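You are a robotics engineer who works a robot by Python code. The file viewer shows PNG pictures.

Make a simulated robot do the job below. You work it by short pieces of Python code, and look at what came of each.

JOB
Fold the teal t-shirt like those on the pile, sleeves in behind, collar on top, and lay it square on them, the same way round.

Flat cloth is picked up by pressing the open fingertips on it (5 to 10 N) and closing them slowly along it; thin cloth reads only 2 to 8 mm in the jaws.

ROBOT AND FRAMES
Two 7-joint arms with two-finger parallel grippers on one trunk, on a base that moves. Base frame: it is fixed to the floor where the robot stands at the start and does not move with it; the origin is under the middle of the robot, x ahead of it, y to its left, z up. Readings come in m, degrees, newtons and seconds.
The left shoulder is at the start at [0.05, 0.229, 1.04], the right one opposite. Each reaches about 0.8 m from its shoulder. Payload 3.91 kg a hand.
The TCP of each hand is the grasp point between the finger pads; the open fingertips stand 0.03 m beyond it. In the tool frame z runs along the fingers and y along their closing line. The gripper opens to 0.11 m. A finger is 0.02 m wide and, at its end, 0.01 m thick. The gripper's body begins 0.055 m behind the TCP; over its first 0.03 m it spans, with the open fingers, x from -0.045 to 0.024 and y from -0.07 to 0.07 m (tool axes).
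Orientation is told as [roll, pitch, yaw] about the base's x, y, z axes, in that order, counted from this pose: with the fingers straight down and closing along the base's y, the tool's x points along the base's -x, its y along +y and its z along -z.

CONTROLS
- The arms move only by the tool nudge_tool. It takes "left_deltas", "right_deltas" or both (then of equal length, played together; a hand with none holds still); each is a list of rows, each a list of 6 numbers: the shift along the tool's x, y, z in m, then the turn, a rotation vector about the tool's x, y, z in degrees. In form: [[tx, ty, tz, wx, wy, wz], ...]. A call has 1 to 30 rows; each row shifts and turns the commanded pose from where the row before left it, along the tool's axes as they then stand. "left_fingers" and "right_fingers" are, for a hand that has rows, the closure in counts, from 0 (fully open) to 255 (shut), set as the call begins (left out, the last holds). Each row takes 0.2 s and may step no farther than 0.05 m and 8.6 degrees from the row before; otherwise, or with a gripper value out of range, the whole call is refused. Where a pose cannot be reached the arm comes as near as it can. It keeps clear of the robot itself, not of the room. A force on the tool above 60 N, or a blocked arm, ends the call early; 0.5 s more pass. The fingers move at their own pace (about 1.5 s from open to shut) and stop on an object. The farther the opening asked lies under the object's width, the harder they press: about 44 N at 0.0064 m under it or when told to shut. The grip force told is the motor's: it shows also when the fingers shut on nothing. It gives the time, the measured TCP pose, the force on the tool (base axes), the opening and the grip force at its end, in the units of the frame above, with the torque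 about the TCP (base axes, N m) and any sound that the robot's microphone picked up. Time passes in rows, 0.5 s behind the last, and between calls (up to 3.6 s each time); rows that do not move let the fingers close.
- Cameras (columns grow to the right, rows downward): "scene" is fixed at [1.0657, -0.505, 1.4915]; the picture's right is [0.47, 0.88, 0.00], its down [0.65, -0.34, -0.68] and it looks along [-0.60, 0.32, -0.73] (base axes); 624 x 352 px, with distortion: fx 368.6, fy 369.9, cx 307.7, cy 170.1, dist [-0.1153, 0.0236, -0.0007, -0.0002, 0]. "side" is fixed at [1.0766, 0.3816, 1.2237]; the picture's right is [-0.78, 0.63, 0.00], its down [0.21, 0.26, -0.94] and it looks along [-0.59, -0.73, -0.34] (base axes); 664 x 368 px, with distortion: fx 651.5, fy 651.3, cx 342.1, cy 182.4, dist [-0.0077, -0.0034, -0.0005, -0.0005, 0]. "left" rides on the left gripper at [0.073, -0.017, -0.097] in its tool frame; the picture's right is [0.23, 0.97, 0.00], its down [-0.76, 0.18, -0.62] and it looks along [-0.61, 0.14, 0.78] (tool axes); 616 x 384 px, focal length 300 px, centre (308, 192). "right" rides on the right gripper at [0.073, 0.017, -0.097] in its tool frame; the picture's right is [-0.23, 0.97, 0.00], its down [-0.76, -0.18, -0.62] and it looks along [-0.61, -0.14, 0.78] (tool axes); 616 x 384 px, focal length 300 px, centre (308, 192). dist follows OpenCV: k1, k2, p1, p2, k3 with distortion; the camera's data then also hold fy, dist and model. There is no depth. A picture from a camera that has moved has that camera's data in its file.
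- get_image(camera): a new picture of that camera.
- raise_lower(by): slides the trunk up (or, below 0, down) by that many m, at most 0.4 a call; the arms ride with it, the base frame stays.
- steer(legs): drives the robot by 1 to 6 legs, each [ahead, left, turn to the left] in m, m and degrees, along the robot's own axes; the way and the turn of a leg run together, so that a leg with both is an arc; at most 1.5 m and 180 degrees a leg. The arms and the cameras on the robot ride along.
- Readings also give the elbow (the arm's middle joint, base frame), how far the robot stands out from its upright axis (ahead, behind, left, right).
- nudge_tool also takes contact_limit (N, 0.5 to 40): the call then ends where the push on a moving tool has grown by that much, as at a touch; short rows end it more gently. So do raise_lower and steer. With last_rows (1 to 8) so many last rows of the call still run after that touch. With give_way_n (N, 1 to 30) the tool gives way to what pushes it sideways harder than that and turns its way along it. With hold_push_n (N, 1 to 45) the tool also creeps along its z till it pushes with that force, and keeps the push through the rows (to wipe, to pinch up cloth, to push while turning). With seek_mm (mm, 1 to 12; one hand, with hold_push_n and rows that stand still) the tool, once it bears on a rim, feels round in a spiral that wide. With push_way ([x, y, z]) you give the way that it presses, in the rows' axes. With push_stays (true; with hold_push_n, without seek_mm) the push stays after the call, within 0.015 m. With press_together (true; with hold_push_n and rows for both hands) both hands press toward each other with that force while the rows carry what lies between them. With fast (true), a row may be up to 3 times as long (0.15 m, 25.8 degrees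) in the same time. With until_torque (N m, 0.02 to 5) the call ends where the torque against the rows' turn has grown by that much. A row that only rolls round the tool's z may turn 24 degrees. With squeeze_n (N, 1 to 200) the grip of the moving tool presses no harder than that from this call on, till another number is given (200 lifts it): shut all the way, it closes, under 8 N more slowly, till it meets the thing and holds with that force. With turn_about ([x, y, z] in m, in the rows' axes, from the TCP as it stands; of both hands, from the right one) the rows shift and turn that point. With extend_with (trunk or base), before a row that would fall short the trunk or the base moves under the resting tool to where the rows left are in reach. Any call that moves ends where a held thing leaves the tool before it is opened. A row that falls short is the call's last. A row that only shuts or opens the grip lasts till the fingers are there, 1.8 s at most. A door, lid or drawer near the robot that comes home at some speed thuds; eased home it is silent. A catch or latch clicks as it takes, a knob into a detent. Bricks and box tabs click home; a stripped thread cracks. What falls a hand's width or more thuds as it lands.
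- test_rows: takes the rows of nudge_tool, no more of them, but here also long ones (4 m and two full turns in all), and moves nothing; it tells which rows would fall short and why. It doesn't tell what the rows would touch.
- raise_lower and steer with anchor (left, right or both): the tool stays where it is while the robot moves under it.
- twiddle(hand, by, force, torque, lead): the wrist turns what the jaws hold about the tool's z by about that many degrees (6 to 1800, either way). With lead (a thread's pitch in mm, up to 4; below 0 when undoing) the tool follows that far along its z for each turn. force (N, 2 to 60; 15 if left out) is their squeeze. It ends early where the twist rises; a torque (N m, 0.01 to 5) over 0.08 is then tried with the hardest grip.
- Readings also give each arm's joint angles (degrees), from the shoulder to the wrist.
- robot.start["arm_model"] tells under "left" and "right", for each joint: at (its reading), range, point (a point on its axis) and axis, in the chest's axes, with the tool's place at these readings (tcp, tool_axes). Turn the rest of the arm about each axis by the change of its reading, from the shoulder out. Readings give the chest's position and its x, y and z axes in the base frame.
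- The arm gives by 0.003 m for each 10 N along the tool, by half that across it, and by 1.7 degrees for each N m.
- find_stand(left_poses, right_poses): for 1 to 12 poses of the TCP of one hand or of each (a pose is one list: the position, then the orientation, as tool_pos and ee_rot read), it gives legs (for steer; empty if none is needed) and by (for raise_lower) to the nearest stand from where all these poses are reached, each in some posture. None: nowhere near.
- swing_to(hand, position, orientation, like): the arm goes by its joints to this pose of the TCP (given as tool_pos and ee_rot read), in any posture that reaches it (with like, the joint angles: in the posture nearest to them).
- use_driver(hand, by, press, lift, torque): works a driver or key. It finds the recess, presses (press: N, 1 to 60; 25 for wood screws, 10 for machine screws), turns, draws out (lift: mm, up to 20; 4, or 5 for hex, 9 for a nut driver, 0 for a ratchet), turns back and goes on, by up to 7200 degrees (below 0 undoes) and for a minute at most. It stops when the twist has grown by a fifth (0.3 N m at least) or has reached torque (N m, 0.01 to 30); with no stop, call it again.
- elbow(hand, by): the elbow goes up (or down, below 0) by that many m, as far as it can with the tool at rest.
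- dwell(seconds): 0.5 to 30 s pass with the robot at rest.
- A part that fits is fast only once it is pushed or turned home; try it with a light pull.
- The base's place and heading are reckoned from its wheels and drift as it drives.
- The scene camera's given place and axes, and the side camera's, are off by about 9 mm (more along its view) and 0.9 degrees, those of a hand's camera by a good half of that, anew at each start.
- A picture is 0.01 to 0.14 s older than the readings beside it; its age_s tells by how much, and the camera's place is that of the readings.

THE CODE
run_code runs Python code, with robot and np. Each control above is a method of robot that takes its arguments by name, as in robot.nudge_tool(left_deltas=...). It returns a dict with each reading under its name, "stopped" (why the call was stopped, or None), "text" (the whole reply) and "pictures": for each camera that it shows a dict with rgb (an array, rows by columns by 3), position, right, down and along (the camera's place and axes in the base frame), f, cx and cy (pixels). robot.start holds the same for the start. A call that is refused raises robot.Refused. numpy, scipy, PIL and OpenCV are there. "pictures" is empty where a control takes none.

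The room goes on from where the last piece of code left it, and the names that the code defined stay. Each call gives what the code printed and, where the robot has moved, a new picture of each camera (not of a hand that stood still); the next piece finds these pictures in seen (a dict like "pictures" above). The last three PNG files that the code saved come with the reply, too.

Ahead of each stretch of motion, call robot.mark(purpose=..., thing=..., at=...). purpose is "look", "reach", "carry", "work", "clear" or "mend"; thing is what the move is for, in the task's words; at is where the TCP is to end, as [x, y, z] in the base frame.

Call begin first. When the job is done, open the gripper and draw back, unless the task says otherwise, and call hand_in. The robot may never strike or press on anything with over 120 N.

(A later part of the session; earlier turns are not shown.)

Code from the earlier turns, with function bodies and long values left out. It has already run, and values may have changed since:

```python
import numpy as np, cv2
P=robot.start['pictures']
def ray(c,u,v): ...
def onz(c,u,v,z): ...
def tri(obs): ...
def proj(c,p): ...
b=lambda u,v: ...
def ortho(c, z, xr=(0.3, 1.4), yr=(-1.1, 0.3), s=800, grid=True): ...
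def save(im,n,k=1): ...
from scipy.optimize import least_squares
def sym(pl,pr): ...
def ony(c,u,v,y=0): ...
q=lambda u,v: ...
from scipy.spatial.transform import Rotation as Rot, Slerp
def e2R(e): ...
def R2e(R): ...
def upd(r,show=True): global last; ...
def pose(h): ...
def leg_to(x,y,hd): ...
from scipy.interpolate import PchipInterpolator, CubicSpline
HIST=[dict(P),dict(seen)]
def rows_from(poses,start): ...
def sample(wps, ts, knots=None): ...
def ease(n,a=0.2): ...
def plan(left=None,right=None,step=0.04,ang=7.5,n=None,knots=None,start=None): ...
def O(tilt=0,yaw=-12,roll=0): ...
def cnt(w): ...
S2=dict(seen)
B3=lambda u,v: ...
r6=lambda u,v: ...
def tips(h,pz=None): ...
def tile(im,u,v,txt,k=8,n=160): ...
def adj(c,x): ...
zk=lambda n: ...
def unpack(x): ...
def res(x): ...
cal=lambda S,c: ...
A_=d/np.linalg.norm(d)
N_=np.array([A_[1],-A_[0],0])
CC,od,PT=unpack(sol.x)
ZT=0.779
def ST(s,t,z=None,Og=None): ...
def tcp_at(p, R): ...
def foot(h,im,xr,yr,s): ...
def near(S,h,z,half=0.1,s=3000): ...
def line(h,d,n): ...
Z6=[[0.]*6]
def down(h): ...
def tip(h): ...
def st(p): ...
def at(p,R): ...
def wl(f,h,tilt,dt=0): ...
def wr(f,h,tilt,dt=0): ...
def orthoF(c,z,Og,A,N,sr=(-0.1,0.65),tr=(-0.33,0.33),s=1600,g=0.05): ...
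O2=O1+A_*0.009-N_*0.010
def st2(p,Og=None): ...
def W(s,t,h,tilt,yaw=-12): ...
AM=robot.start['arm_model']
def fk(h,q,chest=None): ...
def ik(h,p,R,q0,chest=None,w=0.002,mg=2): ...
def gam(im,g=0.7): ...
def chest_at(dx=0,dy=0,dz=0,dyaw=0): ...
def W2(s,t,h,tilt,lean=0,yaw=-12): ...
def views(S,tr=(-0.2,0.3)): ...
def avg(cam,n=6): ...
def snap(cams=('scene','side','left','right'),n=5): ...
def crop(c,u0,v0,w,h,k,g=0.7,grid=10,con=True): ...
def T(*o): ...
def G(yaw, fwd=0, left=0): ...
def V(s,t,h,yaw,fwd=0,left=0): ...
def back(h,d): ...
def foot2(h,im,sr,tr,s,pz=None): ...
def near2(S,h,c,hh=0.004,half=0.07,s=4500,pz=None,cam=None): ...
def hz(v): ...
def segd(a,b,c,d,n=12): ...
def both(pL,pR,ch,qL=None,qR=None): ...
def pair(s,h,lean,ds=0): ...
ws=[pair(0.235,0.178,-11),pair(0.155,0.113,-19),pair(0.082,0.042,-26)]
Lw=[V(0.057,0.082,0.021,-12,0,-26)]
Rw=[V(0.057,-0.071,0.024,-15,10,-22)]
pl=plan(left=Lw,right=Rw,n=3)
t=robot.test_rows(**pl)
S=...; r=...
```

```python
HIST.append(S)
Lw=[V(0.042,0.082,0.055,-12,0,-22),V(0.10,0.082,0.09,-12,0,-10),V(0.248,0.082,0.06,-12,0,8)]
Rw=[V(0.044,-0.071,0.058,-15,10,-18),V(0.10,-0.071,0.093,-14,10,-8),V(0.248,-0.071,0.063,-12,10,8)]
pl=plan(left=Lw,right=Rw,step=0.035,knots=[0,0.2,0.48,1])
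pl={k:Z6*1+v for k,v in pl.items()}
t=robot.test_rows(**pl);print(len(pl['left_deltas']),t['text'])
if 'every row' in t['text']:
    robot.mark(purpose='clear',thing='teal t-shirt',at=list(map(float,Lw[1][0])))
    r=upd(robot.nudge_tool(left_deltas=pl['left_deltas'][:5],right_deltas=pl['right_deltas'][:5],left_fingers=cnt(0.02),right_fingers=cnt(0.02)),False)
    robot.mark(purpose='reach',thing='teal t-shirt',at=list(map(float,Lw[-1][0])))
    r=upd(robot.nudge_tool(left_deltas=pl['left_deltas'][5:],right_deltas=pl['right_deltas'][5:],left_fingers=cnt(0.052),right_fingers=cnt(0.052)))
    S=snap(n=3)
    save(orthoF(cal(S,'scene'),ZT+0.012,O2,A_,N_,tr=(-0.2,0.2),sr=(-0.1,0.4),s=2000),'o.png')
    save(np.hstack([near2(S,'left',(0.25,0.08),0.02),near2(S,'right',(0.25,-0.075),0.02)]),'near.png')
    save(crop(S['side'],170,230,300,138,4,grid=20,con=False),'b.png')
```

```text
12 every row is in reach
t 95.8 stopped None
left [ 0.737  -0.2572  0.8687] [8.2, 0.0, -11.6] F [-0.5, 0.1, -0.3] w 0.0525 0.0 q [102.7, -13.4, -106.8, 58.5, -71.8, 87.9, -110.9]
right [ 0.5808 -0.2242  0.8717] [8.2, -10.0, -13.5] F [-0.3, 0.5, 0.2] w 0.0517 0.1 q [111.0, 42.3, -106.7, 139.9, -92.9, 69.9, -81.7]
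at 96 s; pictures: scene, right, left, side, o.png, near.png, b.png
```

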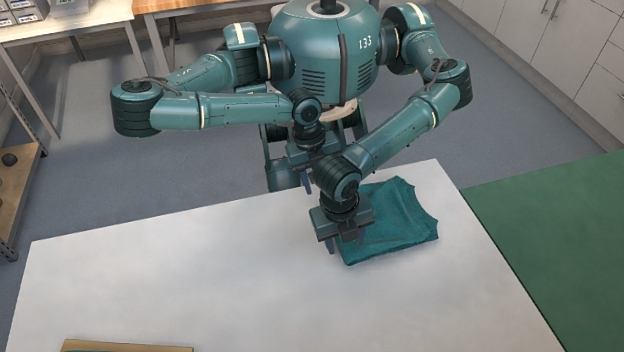

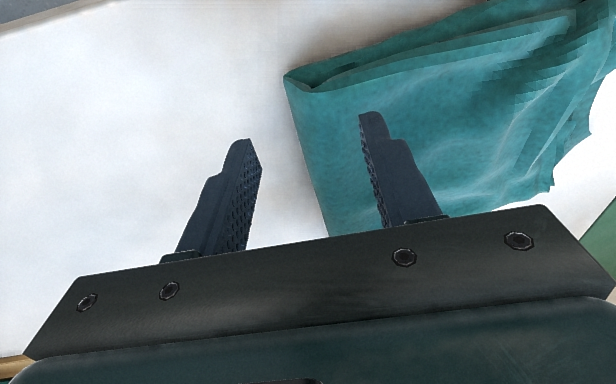

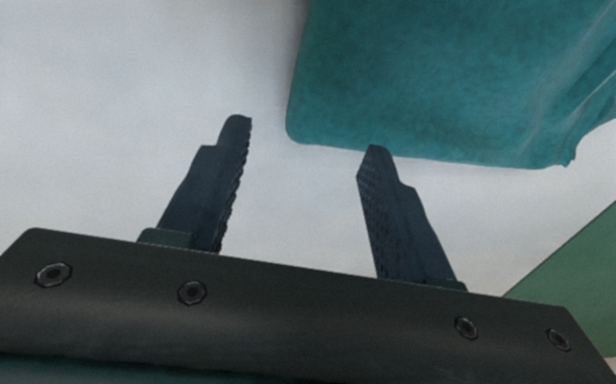

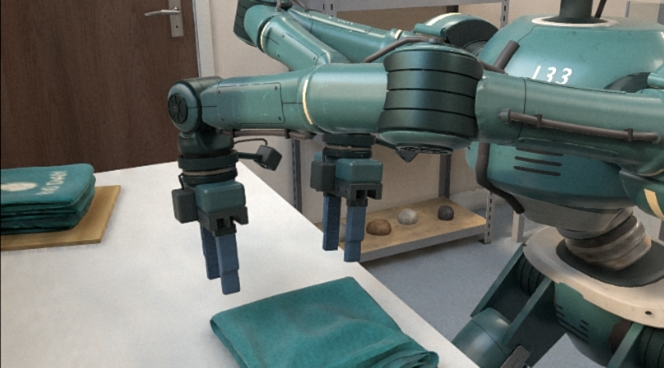

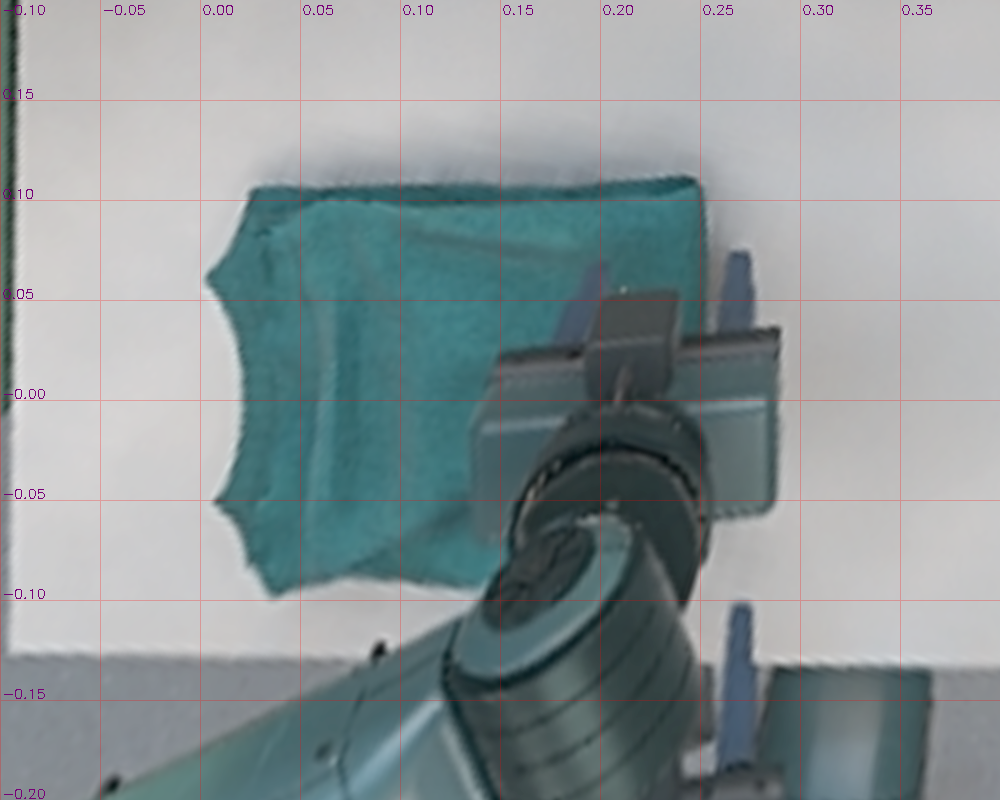

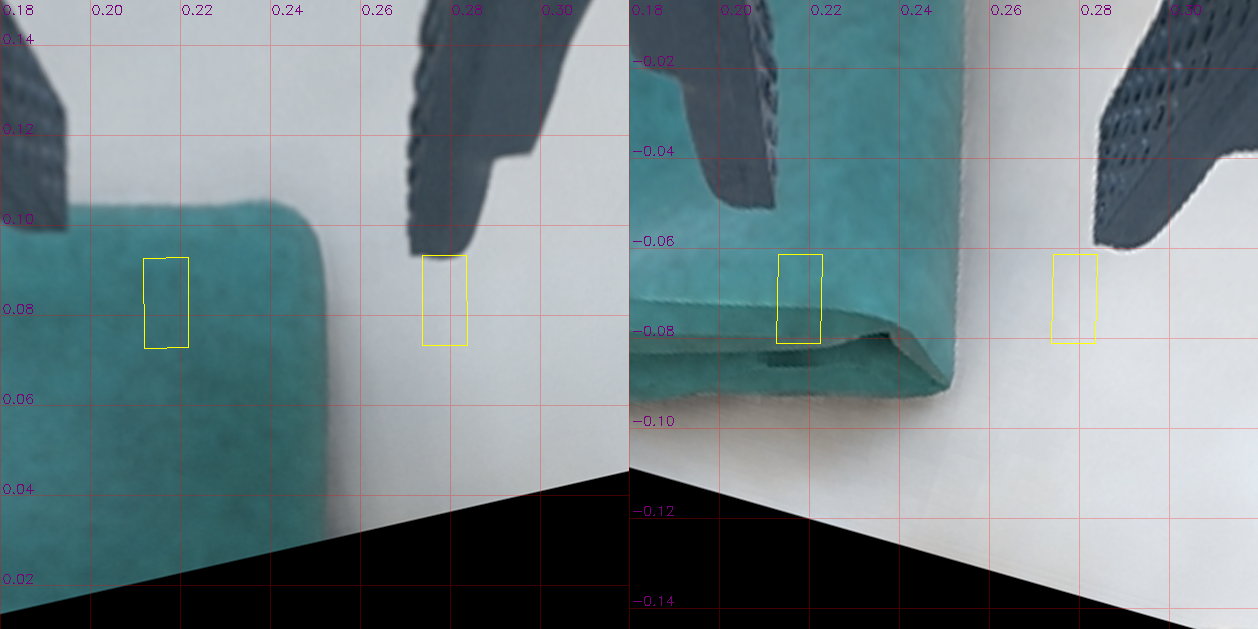

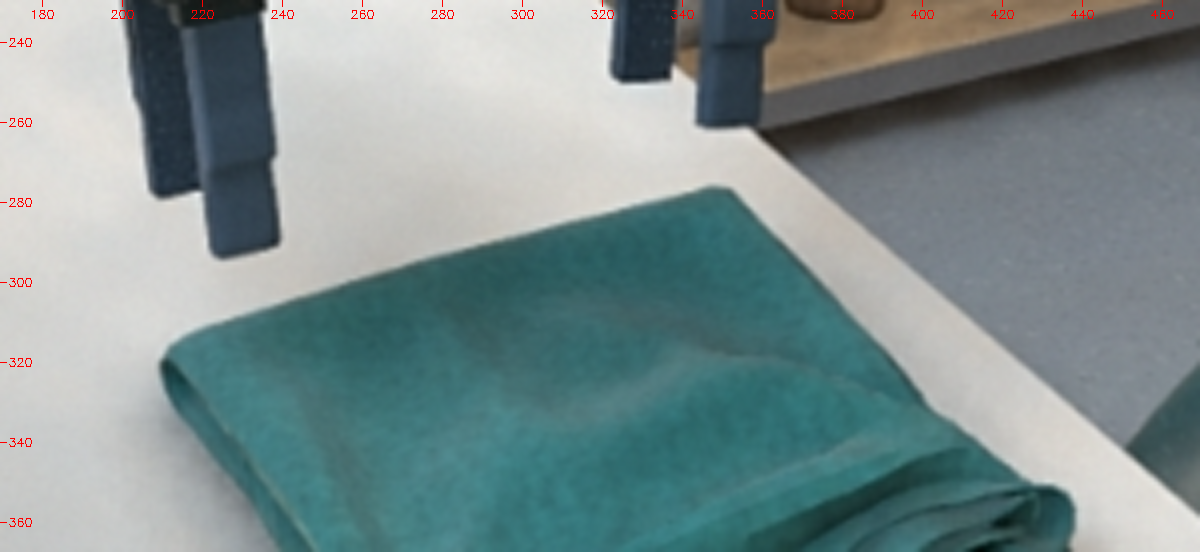

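```python
HIST.append(S)
Lw=[V(0.246,0.082,0.016,-12,0,8)];Rw=[V(0.246,-0.068,0.020,-13.5,11,8)]
pl=plan(left=Lw,right=Rw,n=4)
t=robot.test_rows(**pl);print(t['text'])
if 'every row' in t['text']:
    robot.mark(purpose='reach',thing='teal t-shirt',at=list(map(float,Lw[-1][0])))
    r=upd(robot.nudge_tool(**pl),False)
    r=upd(robot.nudge_tool(left_deltas=line('left',[0,0,-0.005],1)+Z6*4,right_deltas=line('right',[0,0,-0.005],1)+Z6*4,hold_push_n=7))
    S=snap(n=3)
    save(np.hstack([crop(S['right'],220,60,180,150,4,grid=20,con=False),crop(S['left'],220,60,180,150,4,grid=20,con=False)]),'b.png')
    save(crop(S['side'],170,230,300,138,4,grid=20,con=False),'c.png')
    print(st2(tip('left')),st2(tip('right')),r['left_wrist_torque'],r['right_wrist_torque'])
```

```text
every row is in reach
t 98.5 stopped None
left [ 0.7362 -0.2542  0.8138] [7.6, -0.1, -12.1] F [-1.1, -1.0, 8.0] w 0.0525 0.1 q [97.3, -13.0, -109.9, 59.7, -75.3, 82.5, -110.2]
right [ 0.5858 -0.2216  0.8172] [8.0, -10.8, -15.1] F [-0.5, -2.6, 7.8] w 0.052 0.8 q [103.0, 39.3, -112.5, 138.6, -107.0, 67.7, -75.5]
[0.2454 0.0816 0.0051] [ 0.2451 -0.0666  0.009 ] [0.0, 0.0, -0.05] [-0.22, 0.07, 0.0]
at 99 s; pictures: scene, right, left, side, b.png, c.png
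```

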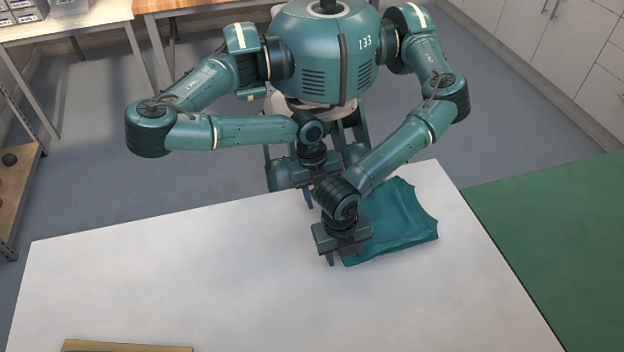

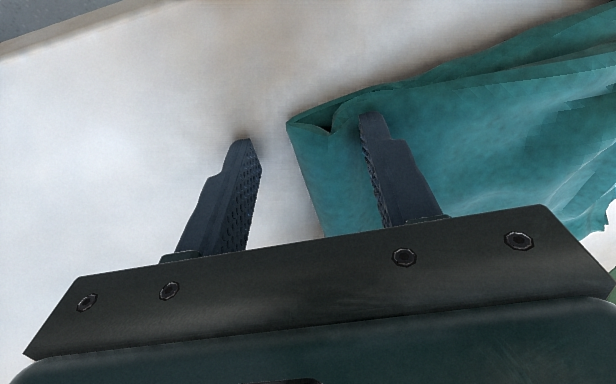

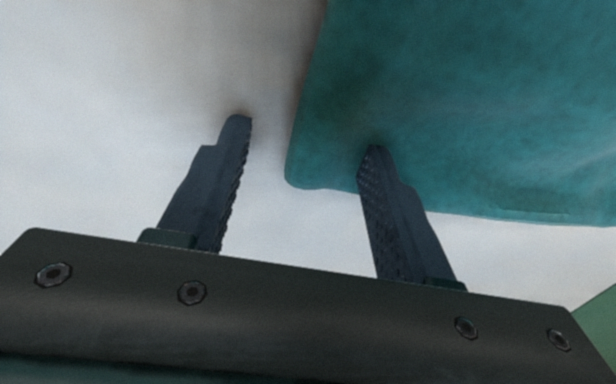

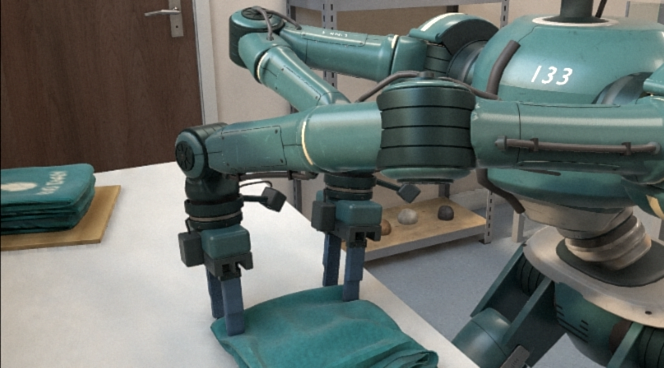

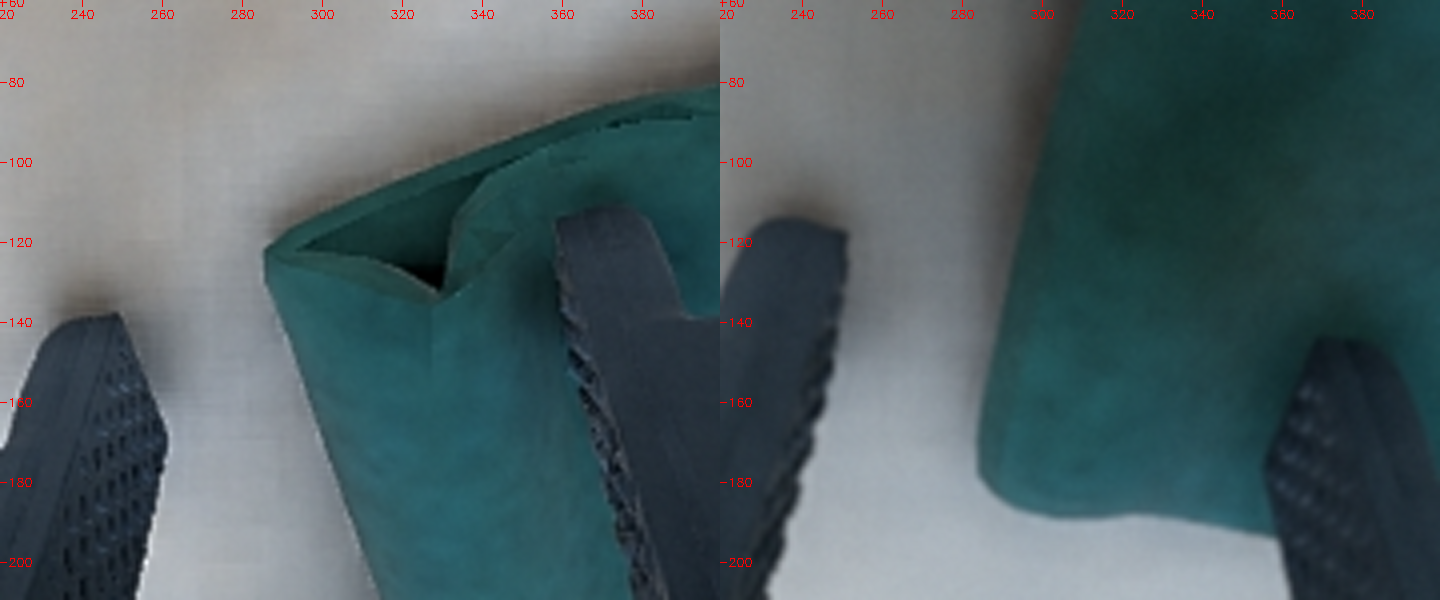

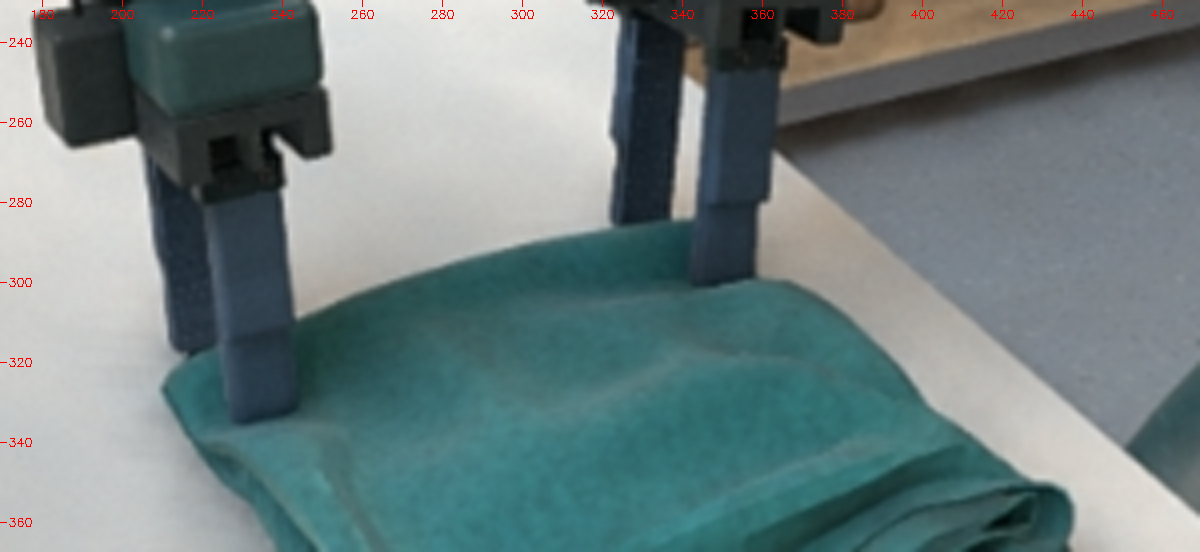

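```python
HIST.append(S)
robot.mark(purpose='reach',thing='teal t-shirt',at=list(map(float,pose('left')[0]+A_*0.02)))
r=upd(robot.nudge_tool(left_deltas=line('left',A_*0.020,3)+Z6*3,right_deltas=line('right',A_*0.020,3)+Z6*3,left_fingers=255,right_fingers=255,hold_push_n=6))
S=snap(n=3)
save(np.hstack([crop(S['right'],220,60,180,150,4,grid=20,con=False),crop(S['left'],220,40,180,150,4,grid=20,con=False)]),'b.png')
save(crop(S['side'],170,230,300,138,4,grid=20,con=False),'c.png')
print(st2(tip('left')),st2(tip('right')))
# shelf position
print('shelf',tri([(cal(P,'scene'),*b(118,428)),(cal(P,'side'),*b(1465,668))]),tri([(cal(P,'scene'),*b(25,722)),(cal(P,'side'),*b(1020,770))]))
```

```text
t 100.0 stopped None
left [ 0.7396 -0.2355  0.8168] [7.8, -0.1, -12.2] F [-2.0, -0.5, 5.9] w 0.0063 43.5 q [98.4, -9.3, -109.9, 64.8, -75.6, 82.1, -109.2]
right [ 0.5895 -0.2021  0.8185] [8.5, -11.0, -15.2] F [0.2, -1.3, 6.3] w 0.0067 43.6 q [102.2, 35.1, -110.8, 137.2, -106.8, 68.2, -72.5]
[0.2263 0.081  0.0081] [ 0.225  -0.0669  0.0104]
shelf (array([-1.0486, -1.2168,  0.1093]), [np.float64(0.002000575029564437), np.float64(0.0020005750295642925)]) (array([-0.3378, -1.3578,  0.1231]), [np.float64(0.004836663099431429), np.float64(0.004836663099431607)])
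at 100 s; pictures: scene, right, left, side, b.png, c.png
```

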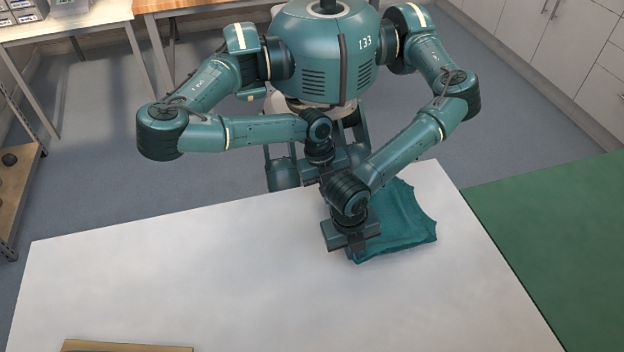

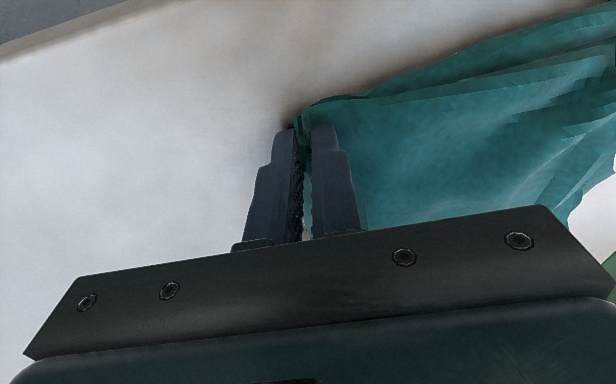

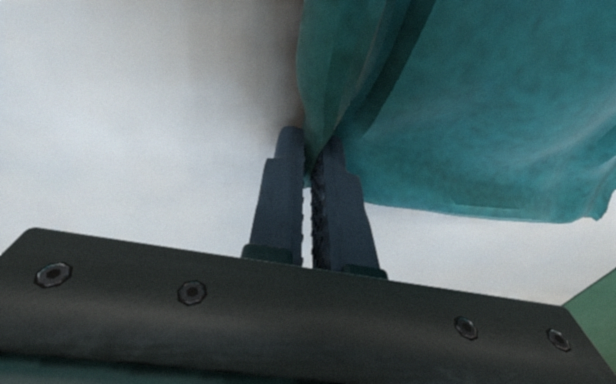

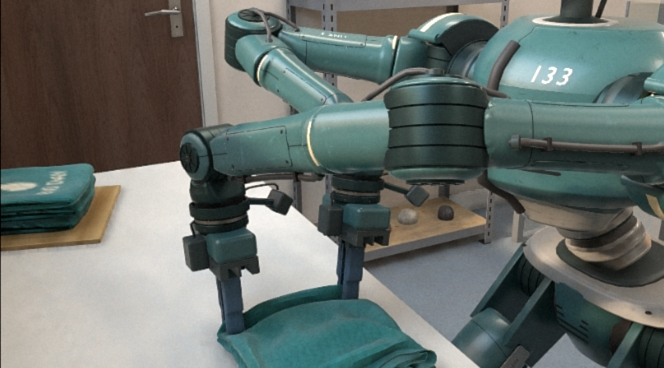

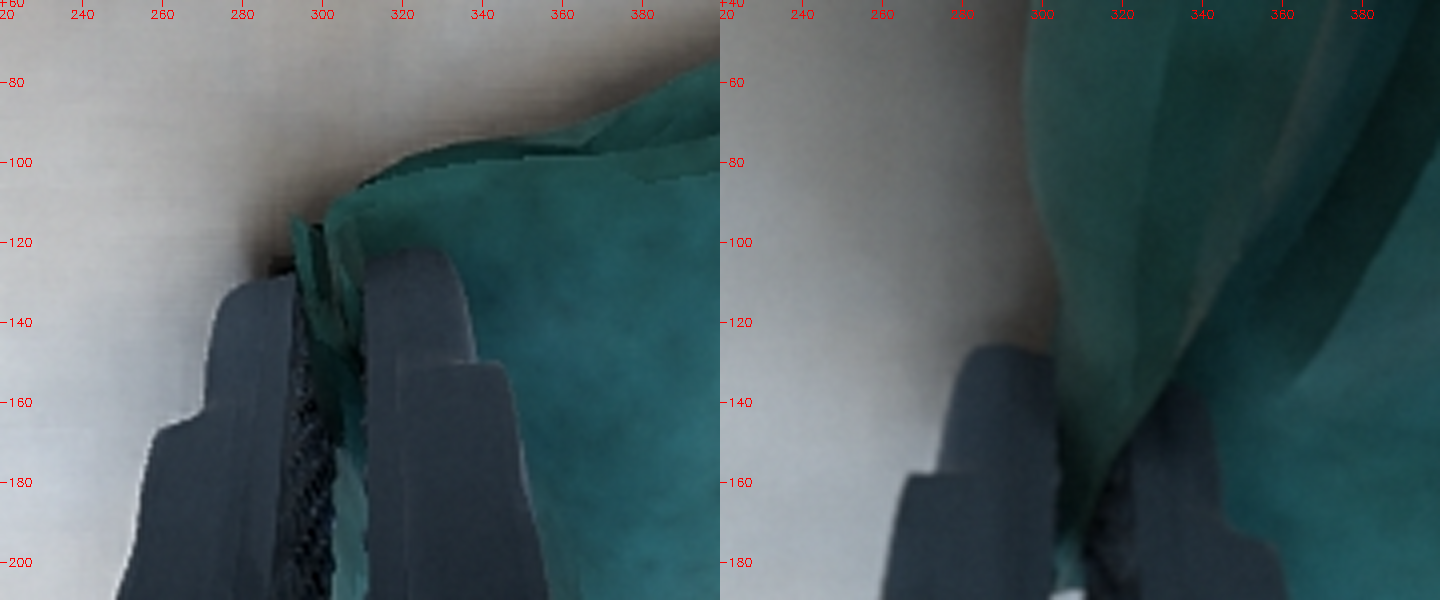

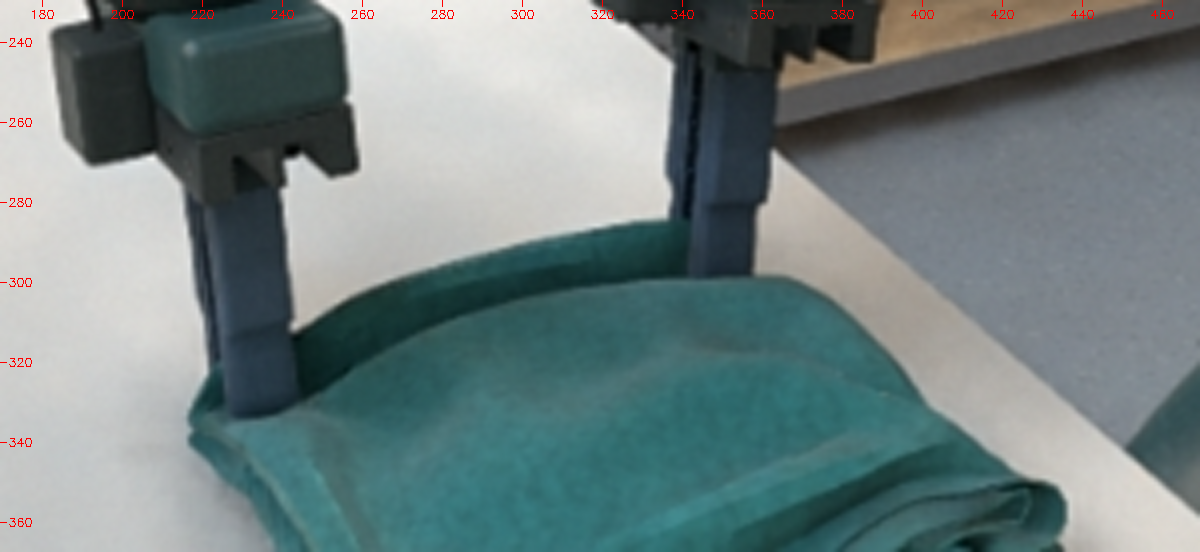

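```python
HIST.append(S)
tL0,tR0=tip('left'),tip('right');tR0=tR0.copy();c0=(tL0+tR0)/2;RL0,RR0=pose('left')[1],pose('right')[1]
def PR(c,psi,lam):
    M=Rot.from_euler('z',psi,degrees=True).as_matrix()@Rot.from_rotvec(N_*np.radians(lam-8)).as_matrix()
    return at(c+M@(tL0-c0),M@RL0),at(c+M@(tR0-c0),M@RR0)
def pairplan(keys,step=0.035,ang=7.5,n=None,knots=None):
    # keys: [x,y,z,psi,lam], first is the present state
    K=np.array(keys,float)
    d=np.linalg.norm(np.diff(K[:,:3],axis=0),axis=1)+0.0025*np.linalg.norm(np.diff(K[:,3:],axis=0),axis=1)+1e-6
    kn=np.r_[0,np.cumsum(d)]/d.sum() if knots is None else np.array(knots,float)
    f=PchipInterpolator(kn,K)
    for m in ([n] if n else range(2,80)):
        ps=[PR(k[:3],k[3],k[4]) for k in f(np.clip(ease(m),0,kn[-1]))]
        out={'left_deltas':rows_from([p[0] for p in ps],pose('left')),'right_deltas':rows_from([p[1] for p in ps],pose('right'))}
        A=np.vstack(list(out.values()))
        if n or(np.linalg.norm(A[:,:3],axis=1).max()<=step and np.linalg.norm(A[:,3:],axis=1).max()<=ang): return out
def K2(s,t,h,psi,lam): return [*ST(s,t,ZT+h,O2),psi,lam]
ks=[[*c0,0,8],K2(0.218,0.008,0.10,0,6),K2(0.20,0.012,0.23,0,0),K2(0.20,0.02,0.30,12,-5),K2(0.21,0.04,0.325,45,-12)]
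pl=pairplan(ks,step=0.03,ang=6)
t=robot.test_rows(**pl);print(len(pl['left_deltas']),t['text'])
if 'every row' in t['text']:
    robot.mark(purpose='carry',thing='teal t-shirt',at=list(map(float,PR(np.array(ks[-1][:3]),*ks[-1][3:])[0][0])))
    r=upd(robot.nudge_tool(**pl))
    S=snap(n=3)
    save(np.hstack([crop(S['scene'],260,60,200,200,4,grid=20,con=False),crop(S['side'],150,30,267,267,3,grid=20,con=False)[:800]]),'b.png')
```

```text
27 every row is in reach
t 105.9 stopped None
left [ 0.7647 -0.1625  1.1294] [-12.2, 0.1, 32.7] F [0.0, 0.1, -0.5] w 0.0057 43.7 q [127.3, 10.9, -94.3, 69.2, -59.5, 93.5, -74.2]
right [ 0.6351 -0.2445  1.1312] [-11.7, -11.3, 33.9] F [-0.1, 0.1, -0.4] w 0.0065 44.1 q [131.5, 34.6, -84.4, 106.4, -63.8, 102.7, -149.1]
at 106 s; pictures: scene, right, left, side, b.png
```

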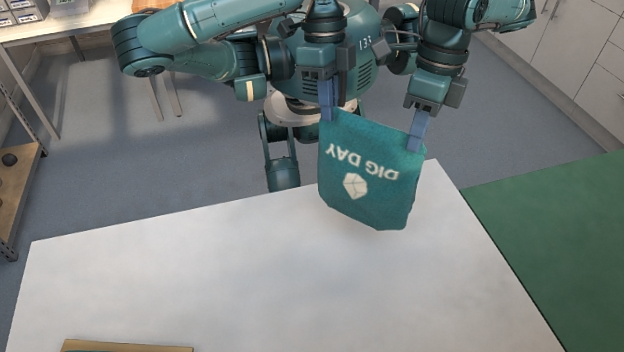

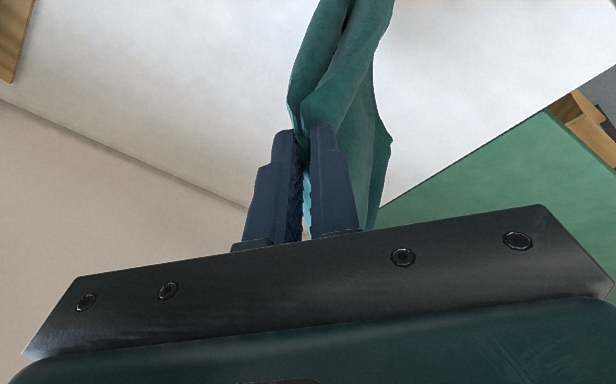

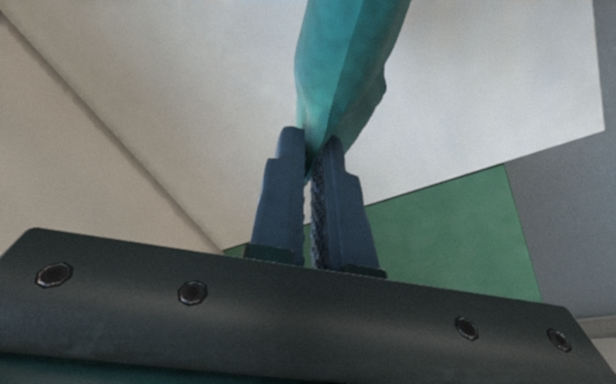

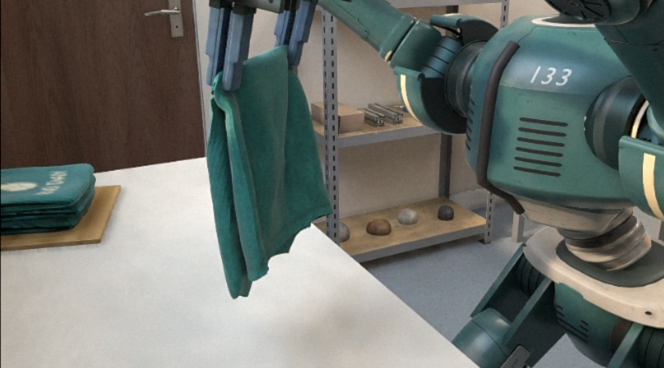

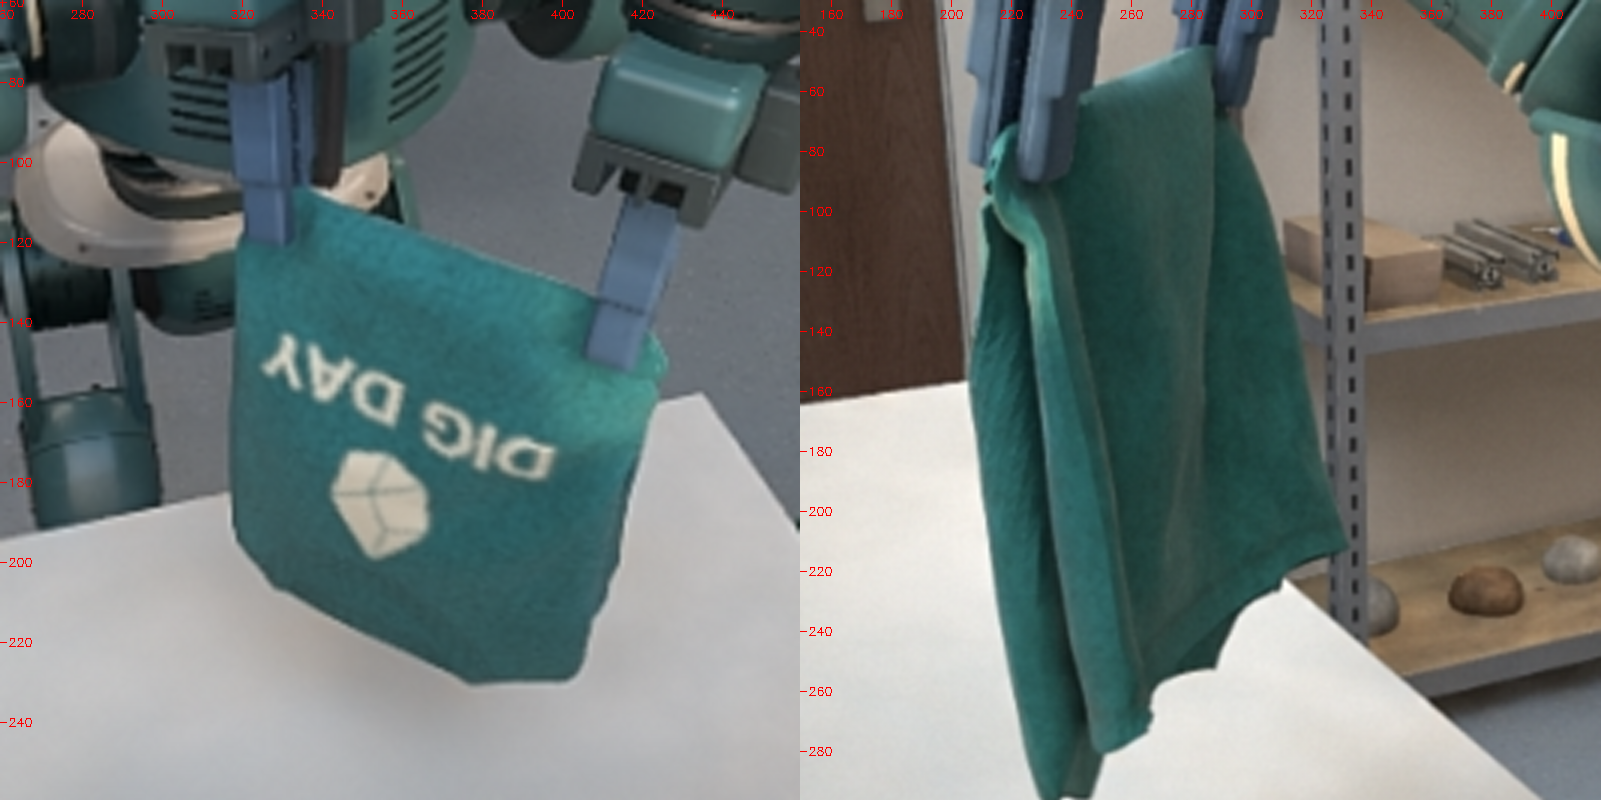

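```python
HIST.append(S)
sc,sd=cal(S,'scene'),cal(S,'side')
print('tips',st2(tip('left')),st2(tip('right')))
print('shoulderL',T((sc,404,229),(sd,232,297)),'neckL',T((sc,377,230),(sd,247,297)))
PD=np.array([np.cos(np.radians(-28.6)),np.sin(np.radians(-28.6)),0]);PE=np.array([-PD[1],PD[0],0])
PC=(PT['b1']+PT['b3'])/2;PC[2]=0;print(PC,np.degrees(np.arctan2(*(PT['b3']-PT['b2'])[1::-1])),np.degrees(np.arctan2(*(PT['b2']-PT['b1'])[1::-1]))-90)
def KP(p,e,z,lam,psi=73.5): return [*(PC+PD*p+PE*e+[0,0,z]),psi,lam]
def chest_xy(x,y,hd,z=1.04): return np.array([x,y,z]),Rot.from_euler('z',hd,degrees=True).as_matrix()
U_=np.array([np.cos(np.radians(-12.8)),np.sin(np.radians(-12.8)),0]);u0=PT['tabR']@U_
for hd,bx in((-28.6,-0.645),(-20,-0.645)):
  B=PC+PD*bx;print('base',B,B@U_-u0)
  for z in(1.04,1.12):
    qL=qR=None
    for k in (KP(-0.15,0,1.11,-35,60),KP(0.135,0,1.10,-58),KP(0.135,0,1.04,-58),KP(0.02,0,0.96,-58),KP(-0.10,0,0.865,-58)):
        o=both(*PR(np.array(k[:3]),*k[3:]),chest_xy(B[0],B[1],hd,z),qL,qR);qL,qR=o[:2];print(hd,z,np.round(o[0]),np.round(o[1]),np.round(o[2:],3))
```

```text
tips [0.1583 0.0947 0.3211] [ 0.2612 -0.011   0.3234]
shoulderL (array([0.135 , 0.1133, 0.1052]), array([0.0001, 0.0001])) neckL (array([0.1768, 0.0834, 0.0765]), array([0.0003, 0.0003]))
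[ 0.8561 -0.7958  0.    ] -28.607711954623618 -28.676169320800838
base [ 0.2899 -0.487   0.    ] -0.16144844463766067
-28.6 1.04 [133.  29. -99.  95. -80.  78. -37.] [ 132.   29.  -92.  109.  -90.   86. -170.] [0.018 9.158 0.184]
-28.6 1.04 [ 114.    1. -110.   36.  -97.   51.  -47.] [ 129.    7. -145.   66. -116.   16. -170.] [ 0.023 14.483  0.197]
-28.6 1.04 [ 111.    5. -114.   46. -103.   47.  -36.] [ 125.    7. -145.   66. -118.   16. -170.] [ 0.016 10.414  0.193]
-28.6 1.04 [ 113.   21. -115.   90. -129.   58.   -1.] [ 130.   15. -142.   94. -129.   28. -160.] [0.    0.004 0.187]
-28.6 1.04 [ 106.   25. -119.  117. -148.   75.   22.] [ 121.   23. -137.  121. -156.   54. -140.] [0.    0.003 0.187]
-28.6 1.12 [ 125.   32. -100.  106.  -90.   73.  -28.] [ 137.   29. -109.  115.  -90.   70. -170.] [0.006 3.399 0.186]
-28.6 1.12 [ 108.    6. -110.   48. -110.   48.  -33.] [ 123.    7. -145.   65. -118.   16. -170.] [0.014 9.143 0.192]
-28.6 1.12 [ 104.    7. -113.   51. -117.   44.  -25.] [ 117.    6. -145.   63. -120.   16. -170.] [0.009 5.633 0.19 ]
-28.6 1.12 [ 102.   21. -114.   90. -142.   59.    5.] [ 116.   18. -136.   93. -146.   35. -154.] [0.    0.004 0.187]
-28.6 1.12 [  92.   24. -120.  112. -161.   76.   24.] [ 110.   18. -140.  115. -162.   58. -135.] [0.004 3.065 0.179]
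base [ 0.2899 -0.487   0.    ] -0.16144844463766067
-20 1.04 [131.  19. -98.  87. -77.  74. -42.] [ 129.   38.  -87.  113.  -90.   96. -170.] [0.014 6.631 0.182]
-20 1.04 [ 109.  -19. -107.    8.  -87.   48.  -65.] [ 133.   19. -145.   75. -120.   23. -170.] [ 0.019 13.349  0.195]
-20 1.04 [ 103.  -20. -109.    7.  -88.   45.  -63.] [ 129.   20. -145.   75. -122.   22. -170.] [0.013 9.02  0.19 ]
-20 1.04 [ 108.    9. -109.   80. -128.   56.   -7.] [ 134.   28. -144.  103. -133.   35. -160.] [0.    0.006 0.187]
-20 1.04 [ 102.   16. -114.  110. -148.   72.   16.] [ 123.   34. -142.  128. -158.   60. -140.] [0.    0.003 0.187]
-20 1.12 [ 124.   21. -100.   97.  -88.   69.  -33.] [ 137.   40. -108.  121.  -90.   78. -170.] [0.003 1.382 0.186]
-20 1.12 [ 103.  -15. -107.   19.  -97.   44.  -54.] [ 127.   20. -145.   75. -123.   22. -170.] [0.011 7.642 0.189]
-20 1.12 [  99.  -12. -112.   27. -103.   39.  -42.] [ 121.   19. -145.   73. -125.   21. -170.] [0.005 3.735 0.188]
-20 1.12 [ 100.    9. -112.   80. -140.   54.    0.] [ 119.   31. -139.  103. -149.   41. -153.] [0.    0.005 0.187]
-20 1.12 [  91.   14. -117.  105. -159.   71.   20.] [ 113.   26. -145.  122. -162.   63. -132.] [0.006 4.219 0.175]
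at 106 s; pictures: none, as the robot has not moved
```

```python
import itertools
def ikm(h,p,R,q0,ch):
    lo,hi=np.array(AM[h]['range']).T;q0=np.array(q0,float)
    def f(q):
        a,Rb,_=fk(h,q,ch);m=np.minimum(q-lo,hi-q)
        return np.r_[(a-p)*300,Rot.from_matrix(R.T@Rb).as_rotvec()*60,np.maximum(0,20-m)*0.01,(q-q0)*0.0005]
    s=least_squares(f,np.clip(q0,lo+1,hi-1),bounds=(lo,hi),max_nfev=40);q=s.x
    return q,np.linalg.norm(s.fun[:3])/300,np.minimum(q-lo,hi-q).min()
out=[]
for hd,e,z,lam in itertools.product((-28.6,-20),(0,-0.06),(1.04,1.12),(-60,-72)):
    bx=-0.645+e*0.28*-1*-1
    B=PC+PD*bx+PE*e;B=B+U_*(-0.165-(B@U_-u0));ch=chest_xy(B[0],B[1],hd,z)
    qL,qR=[114,1,-110,40,-97,51,-47],[125,10,-135,66,-125,25,-165];res_=[]
    for k in (KP(0.125,0,1.115,lam),KP(0.125,0,1.06,lam),KP(0.02,0,0.97,lam+5),KP(-0.10,0,0.865,-55)):
        pL,pR=PR(np.array(k[:3]),*k[3:]);qL,e1,m1=ikm('left',*pL,qL,ch);qR,e2,m2=ikm('right',*pR,qR,ch);res_.append((round(m1),round(m2),round(max(e1,e2)*1000)))
    print(hd,e,z,lam,B[:2].round(3),res_)
```

```text
-28.6 0 1.04 -60 [ 0.286 -0.486] [(26, 0, 20), (29, 0, 14), (23, 1, 0), (21, 14, 0)]
-28.6 0 1.04 -72 [ 0.286 -0.486] [(26, 0, 5), (24, 1, 0), (21, 15, 0), (20, 14, 0)]
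-28.6 0 1.12 -60 [ 0.286 -0.486] [(31, 0, 11), (30, 0, 6), (25, 10, 0), (12, 1, 0)]
-28.6 0 1.12 -72 [ 0.286 -0.486] [(29, 6, 0), (20, 13, 0), (13, 3, 0), (12, 1, 0)]
-28.6 -0.06 1.04 -60 [ 0.275 -0.538] [(35, 0, 20), (32, 0, 13), (29, 4, 0), (18, 18, 0)]
-28.6 -0.06 1.04 -72 [ 0.275 -0.538] [(28, 0, 4), (27, 4, 0), (20, 17, 0), (18, 18, 0)]
-28.6 -0.06 1.12 -60 [ 0.275 -0.538] [(32, 0, 10), (30, 0, 5), (27, 13, 0), (5, 5, 0)]
-28.6 -0.06 1.12 -72 [ 0.275 -0.538] [(26, 8, 0), (19, 13, 0), (7, 6, 0), (5, 5, 0)]
-20 0 1.04 -60 [ 0.286 -0.486] [(4, 0, 17), (11, 0, 11), (30, 1, 0), (24, 12, 0)]
-20 0 1.04 -72 [ 0.286 -0.486] [(17, 0, 2), (20, 4, 0), (20, 13, 0), (20, 12, 0)]
-20 0 1.12 -60 [ 0.286 -0.486] [(14, 0, 8), (16, 0, 3), (26, 10, 0), (11, 0, 2)]
-20 0 1.12 -72 [ 0.286 -0.486] [(20, 7, 0), (20, 12, 0), (16, 1, 0), (14, 0, 2)]
-20 -0.06 1.04 -60 [ 0.275 -0.538] [(21, 0, 15), (25, 0, 9), (26, 5, 0), (20, 16, 0)]
-20 -0.06 1.04 -72 [ 0.275 -0.538] [(27, 0, 1), (29, 7, 0), (20, 16, 0), (20, 16, 0)]
-20 -0.06 1.12 -60 [ 0.275 -0.538] [(25, 0, 6), (25, 0, 1), (24, 13, 0), (8, 2, 0)]
-20 -0.06 1.12 -72 [ 0.275 -0.538] [(25, 10, 0), (23, 14, 0), (10, 4, 0), (8, 2, 0)]
at 106 s; pictures: none, as the robot has not moved
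```

```python
V_=np.array([-U_[1],U_[0],0])
uv_=lambda p:(round(p@U_-u0,3),round(p@V_,3))
print('leg foot',uv_(onz(cal(HIST[0],'right'),164,56,0)),uv_(onz(cal(HIST[1],'right'),220,22,0)),'corner',uv_(PT['tabR']))
print('wall',[uv_(onz(cal(HIST[2],'right'),u,v,ZT)) for u,v in((230,197),(330,175),(400,162),(590,128))])
for hd,e,z,lam in ((-22,-0.025,1.04,-76),(-22,-0.025,1.07,-76),(-22,-0.025,1.04,-82)):
    B=PC+PD*-0.645+PE*e;B=B+U_*(-0.16-(B@U_-u0));ch=chest_xy(B[0],B[1],hd,z)
    qL,qR=[114,1,-110,40,-97,51,-47],[125,10,-135,66,-125,25,-165];res_=[]
    for k in (KP(-0.1,0,1.11,-50,62),KP(0.02,0,1.10,-68,70),KP(0.125,0,1.085,lam),KP(0.135,0,1.035,lam),KP(0.02,0,0.96,lam+8),KP(-0.10,0,0.865,-58)):
        pL,pR=PR(np.array(k[:3]),*k[3:]);qL,e1,m1=ikm('left',*pL,qL,ch);qR,e2,m2=ikm('right',*pR,qR,ch);res_.append((round(m1),round(m2),round(max(e1,e2)*1000)))
    print(hd,e,z,lam,B[:2].round(3),uv_(B),res_)
```

```text
leg foot (np.float64(0.031), np.float64(-0.767)) (np.float64(0.027), np.float64(-0.765)) corner (np.float64(0.0), np.float64(-0.793))
wall [(np.float64(0.732), np.float64(-0.691)), (np.float64(0.712), np.float64(-0.412)), (np.float64(0.714), np.float64(-0.236)), (np.float64(0.725), np.float64(0.2))]
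-22 -0.025 1.04 -76 [ 0.286 -0.511] (np.float64(-0.16), np.float64(-0.435)) [(39, 0, 4), (35, 5, 0), (28, 8, 0), (23, 13, 0), (20, 12, 0), (18, 9, 0)]
-22 -0.025 1.07 -76 [ 0.286 -0.511] (np.float64(-0.16), np.float64(-0.435)) [(40, 0, 0), (32, 9, 0), (26, 11, 0), (20, 10, 0), (16, 7, 0), (14, 4, 0)]
-22 -0.025 1.04 -82 [ 0.286 -0.511] (np.float64(-0.16), np.float64(-0.435)) [(39, 0, 4), (35, 5, 0), (20, 10, 0), (14, 2, 0), (11, 2, 0), (18, 9, 0)]
at 106 s; pictures: none, as the robot has not moved
```

```python
L=leg_to(0.283,-0.511,-22);print(L)
robot.mark(purpose='carry',thing='teal t-shirt',at=[0.72,-0.69,1.13])
r=upd(robot.steer(legs=[L]));print(r['robot x, y, heading'],r['stands out'])
S=snap(n=3)
```

```text
[0.118765362434626, -0.4401930313602553, -9.8]
t 110.8 stopped None
left [ 0.7245 -0.6986  1.1292] [-12.1, 0.2, 23.0] F [-0.1, 0.1, -0.6] w 0.0057 43.6 q [127.3, 11.0, -94.3, 69.2, -59.5, 93.5, -74.2]
right [ 0.5828 -0.7573  1.1311] [-11.7, -11.2, 24.2] F [0.0, 0.4, -0.5] w 0.0065 44.1 q [131.5, 34.5, -84.3, 106.4, -63.8, 102.7, -149.1]
[0.2858, -0.5163, -22.1] [0.52, 0.3, 0.34, 0.45]
at 111 s; pictures: scene, right, left, side
```

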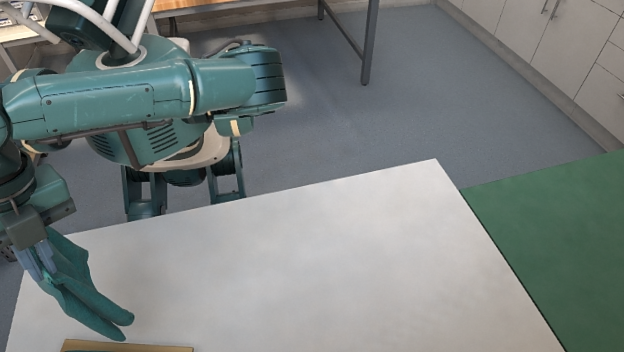

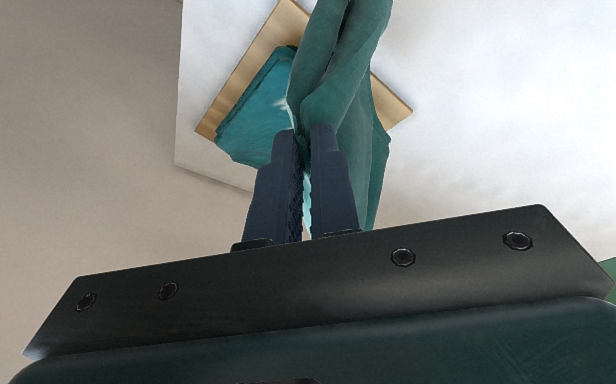

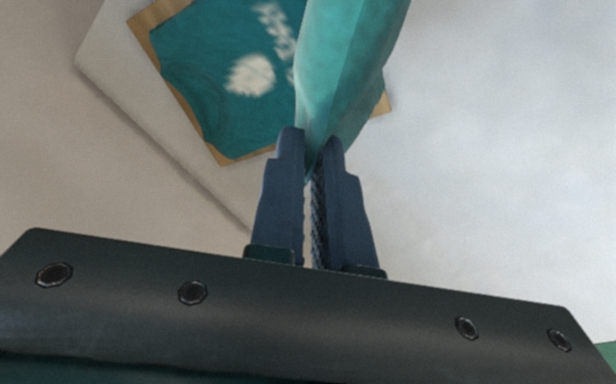

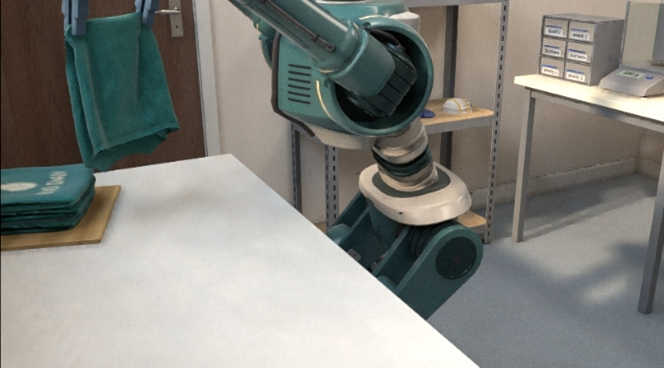

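```python
HIST.append(S)
def orthoP(c,z,half=(0.2,0.22),s=1800):
    # right = -e, up = +p
    return orthoF(c,z,PC.copy(),PE,PD,sr=(-half[0],half[0]),tr=(-half[1],half[1]),s=s)
save(np.hstack([orthoP(cal(S,h),0.787) for h in('left','right')]),'o.png')
save(np.hstack([orthoP(cal(S,h),0.842) for h in('left','right')]),'o2.png')
save(np.hstack([orthoP(cal(S2,'right'),0.842),orthoP(cal(S,'side'),0.845)]),'o3.png')
```

```text
at 111 s; pictures: o.png, o2.png, o3.png
```

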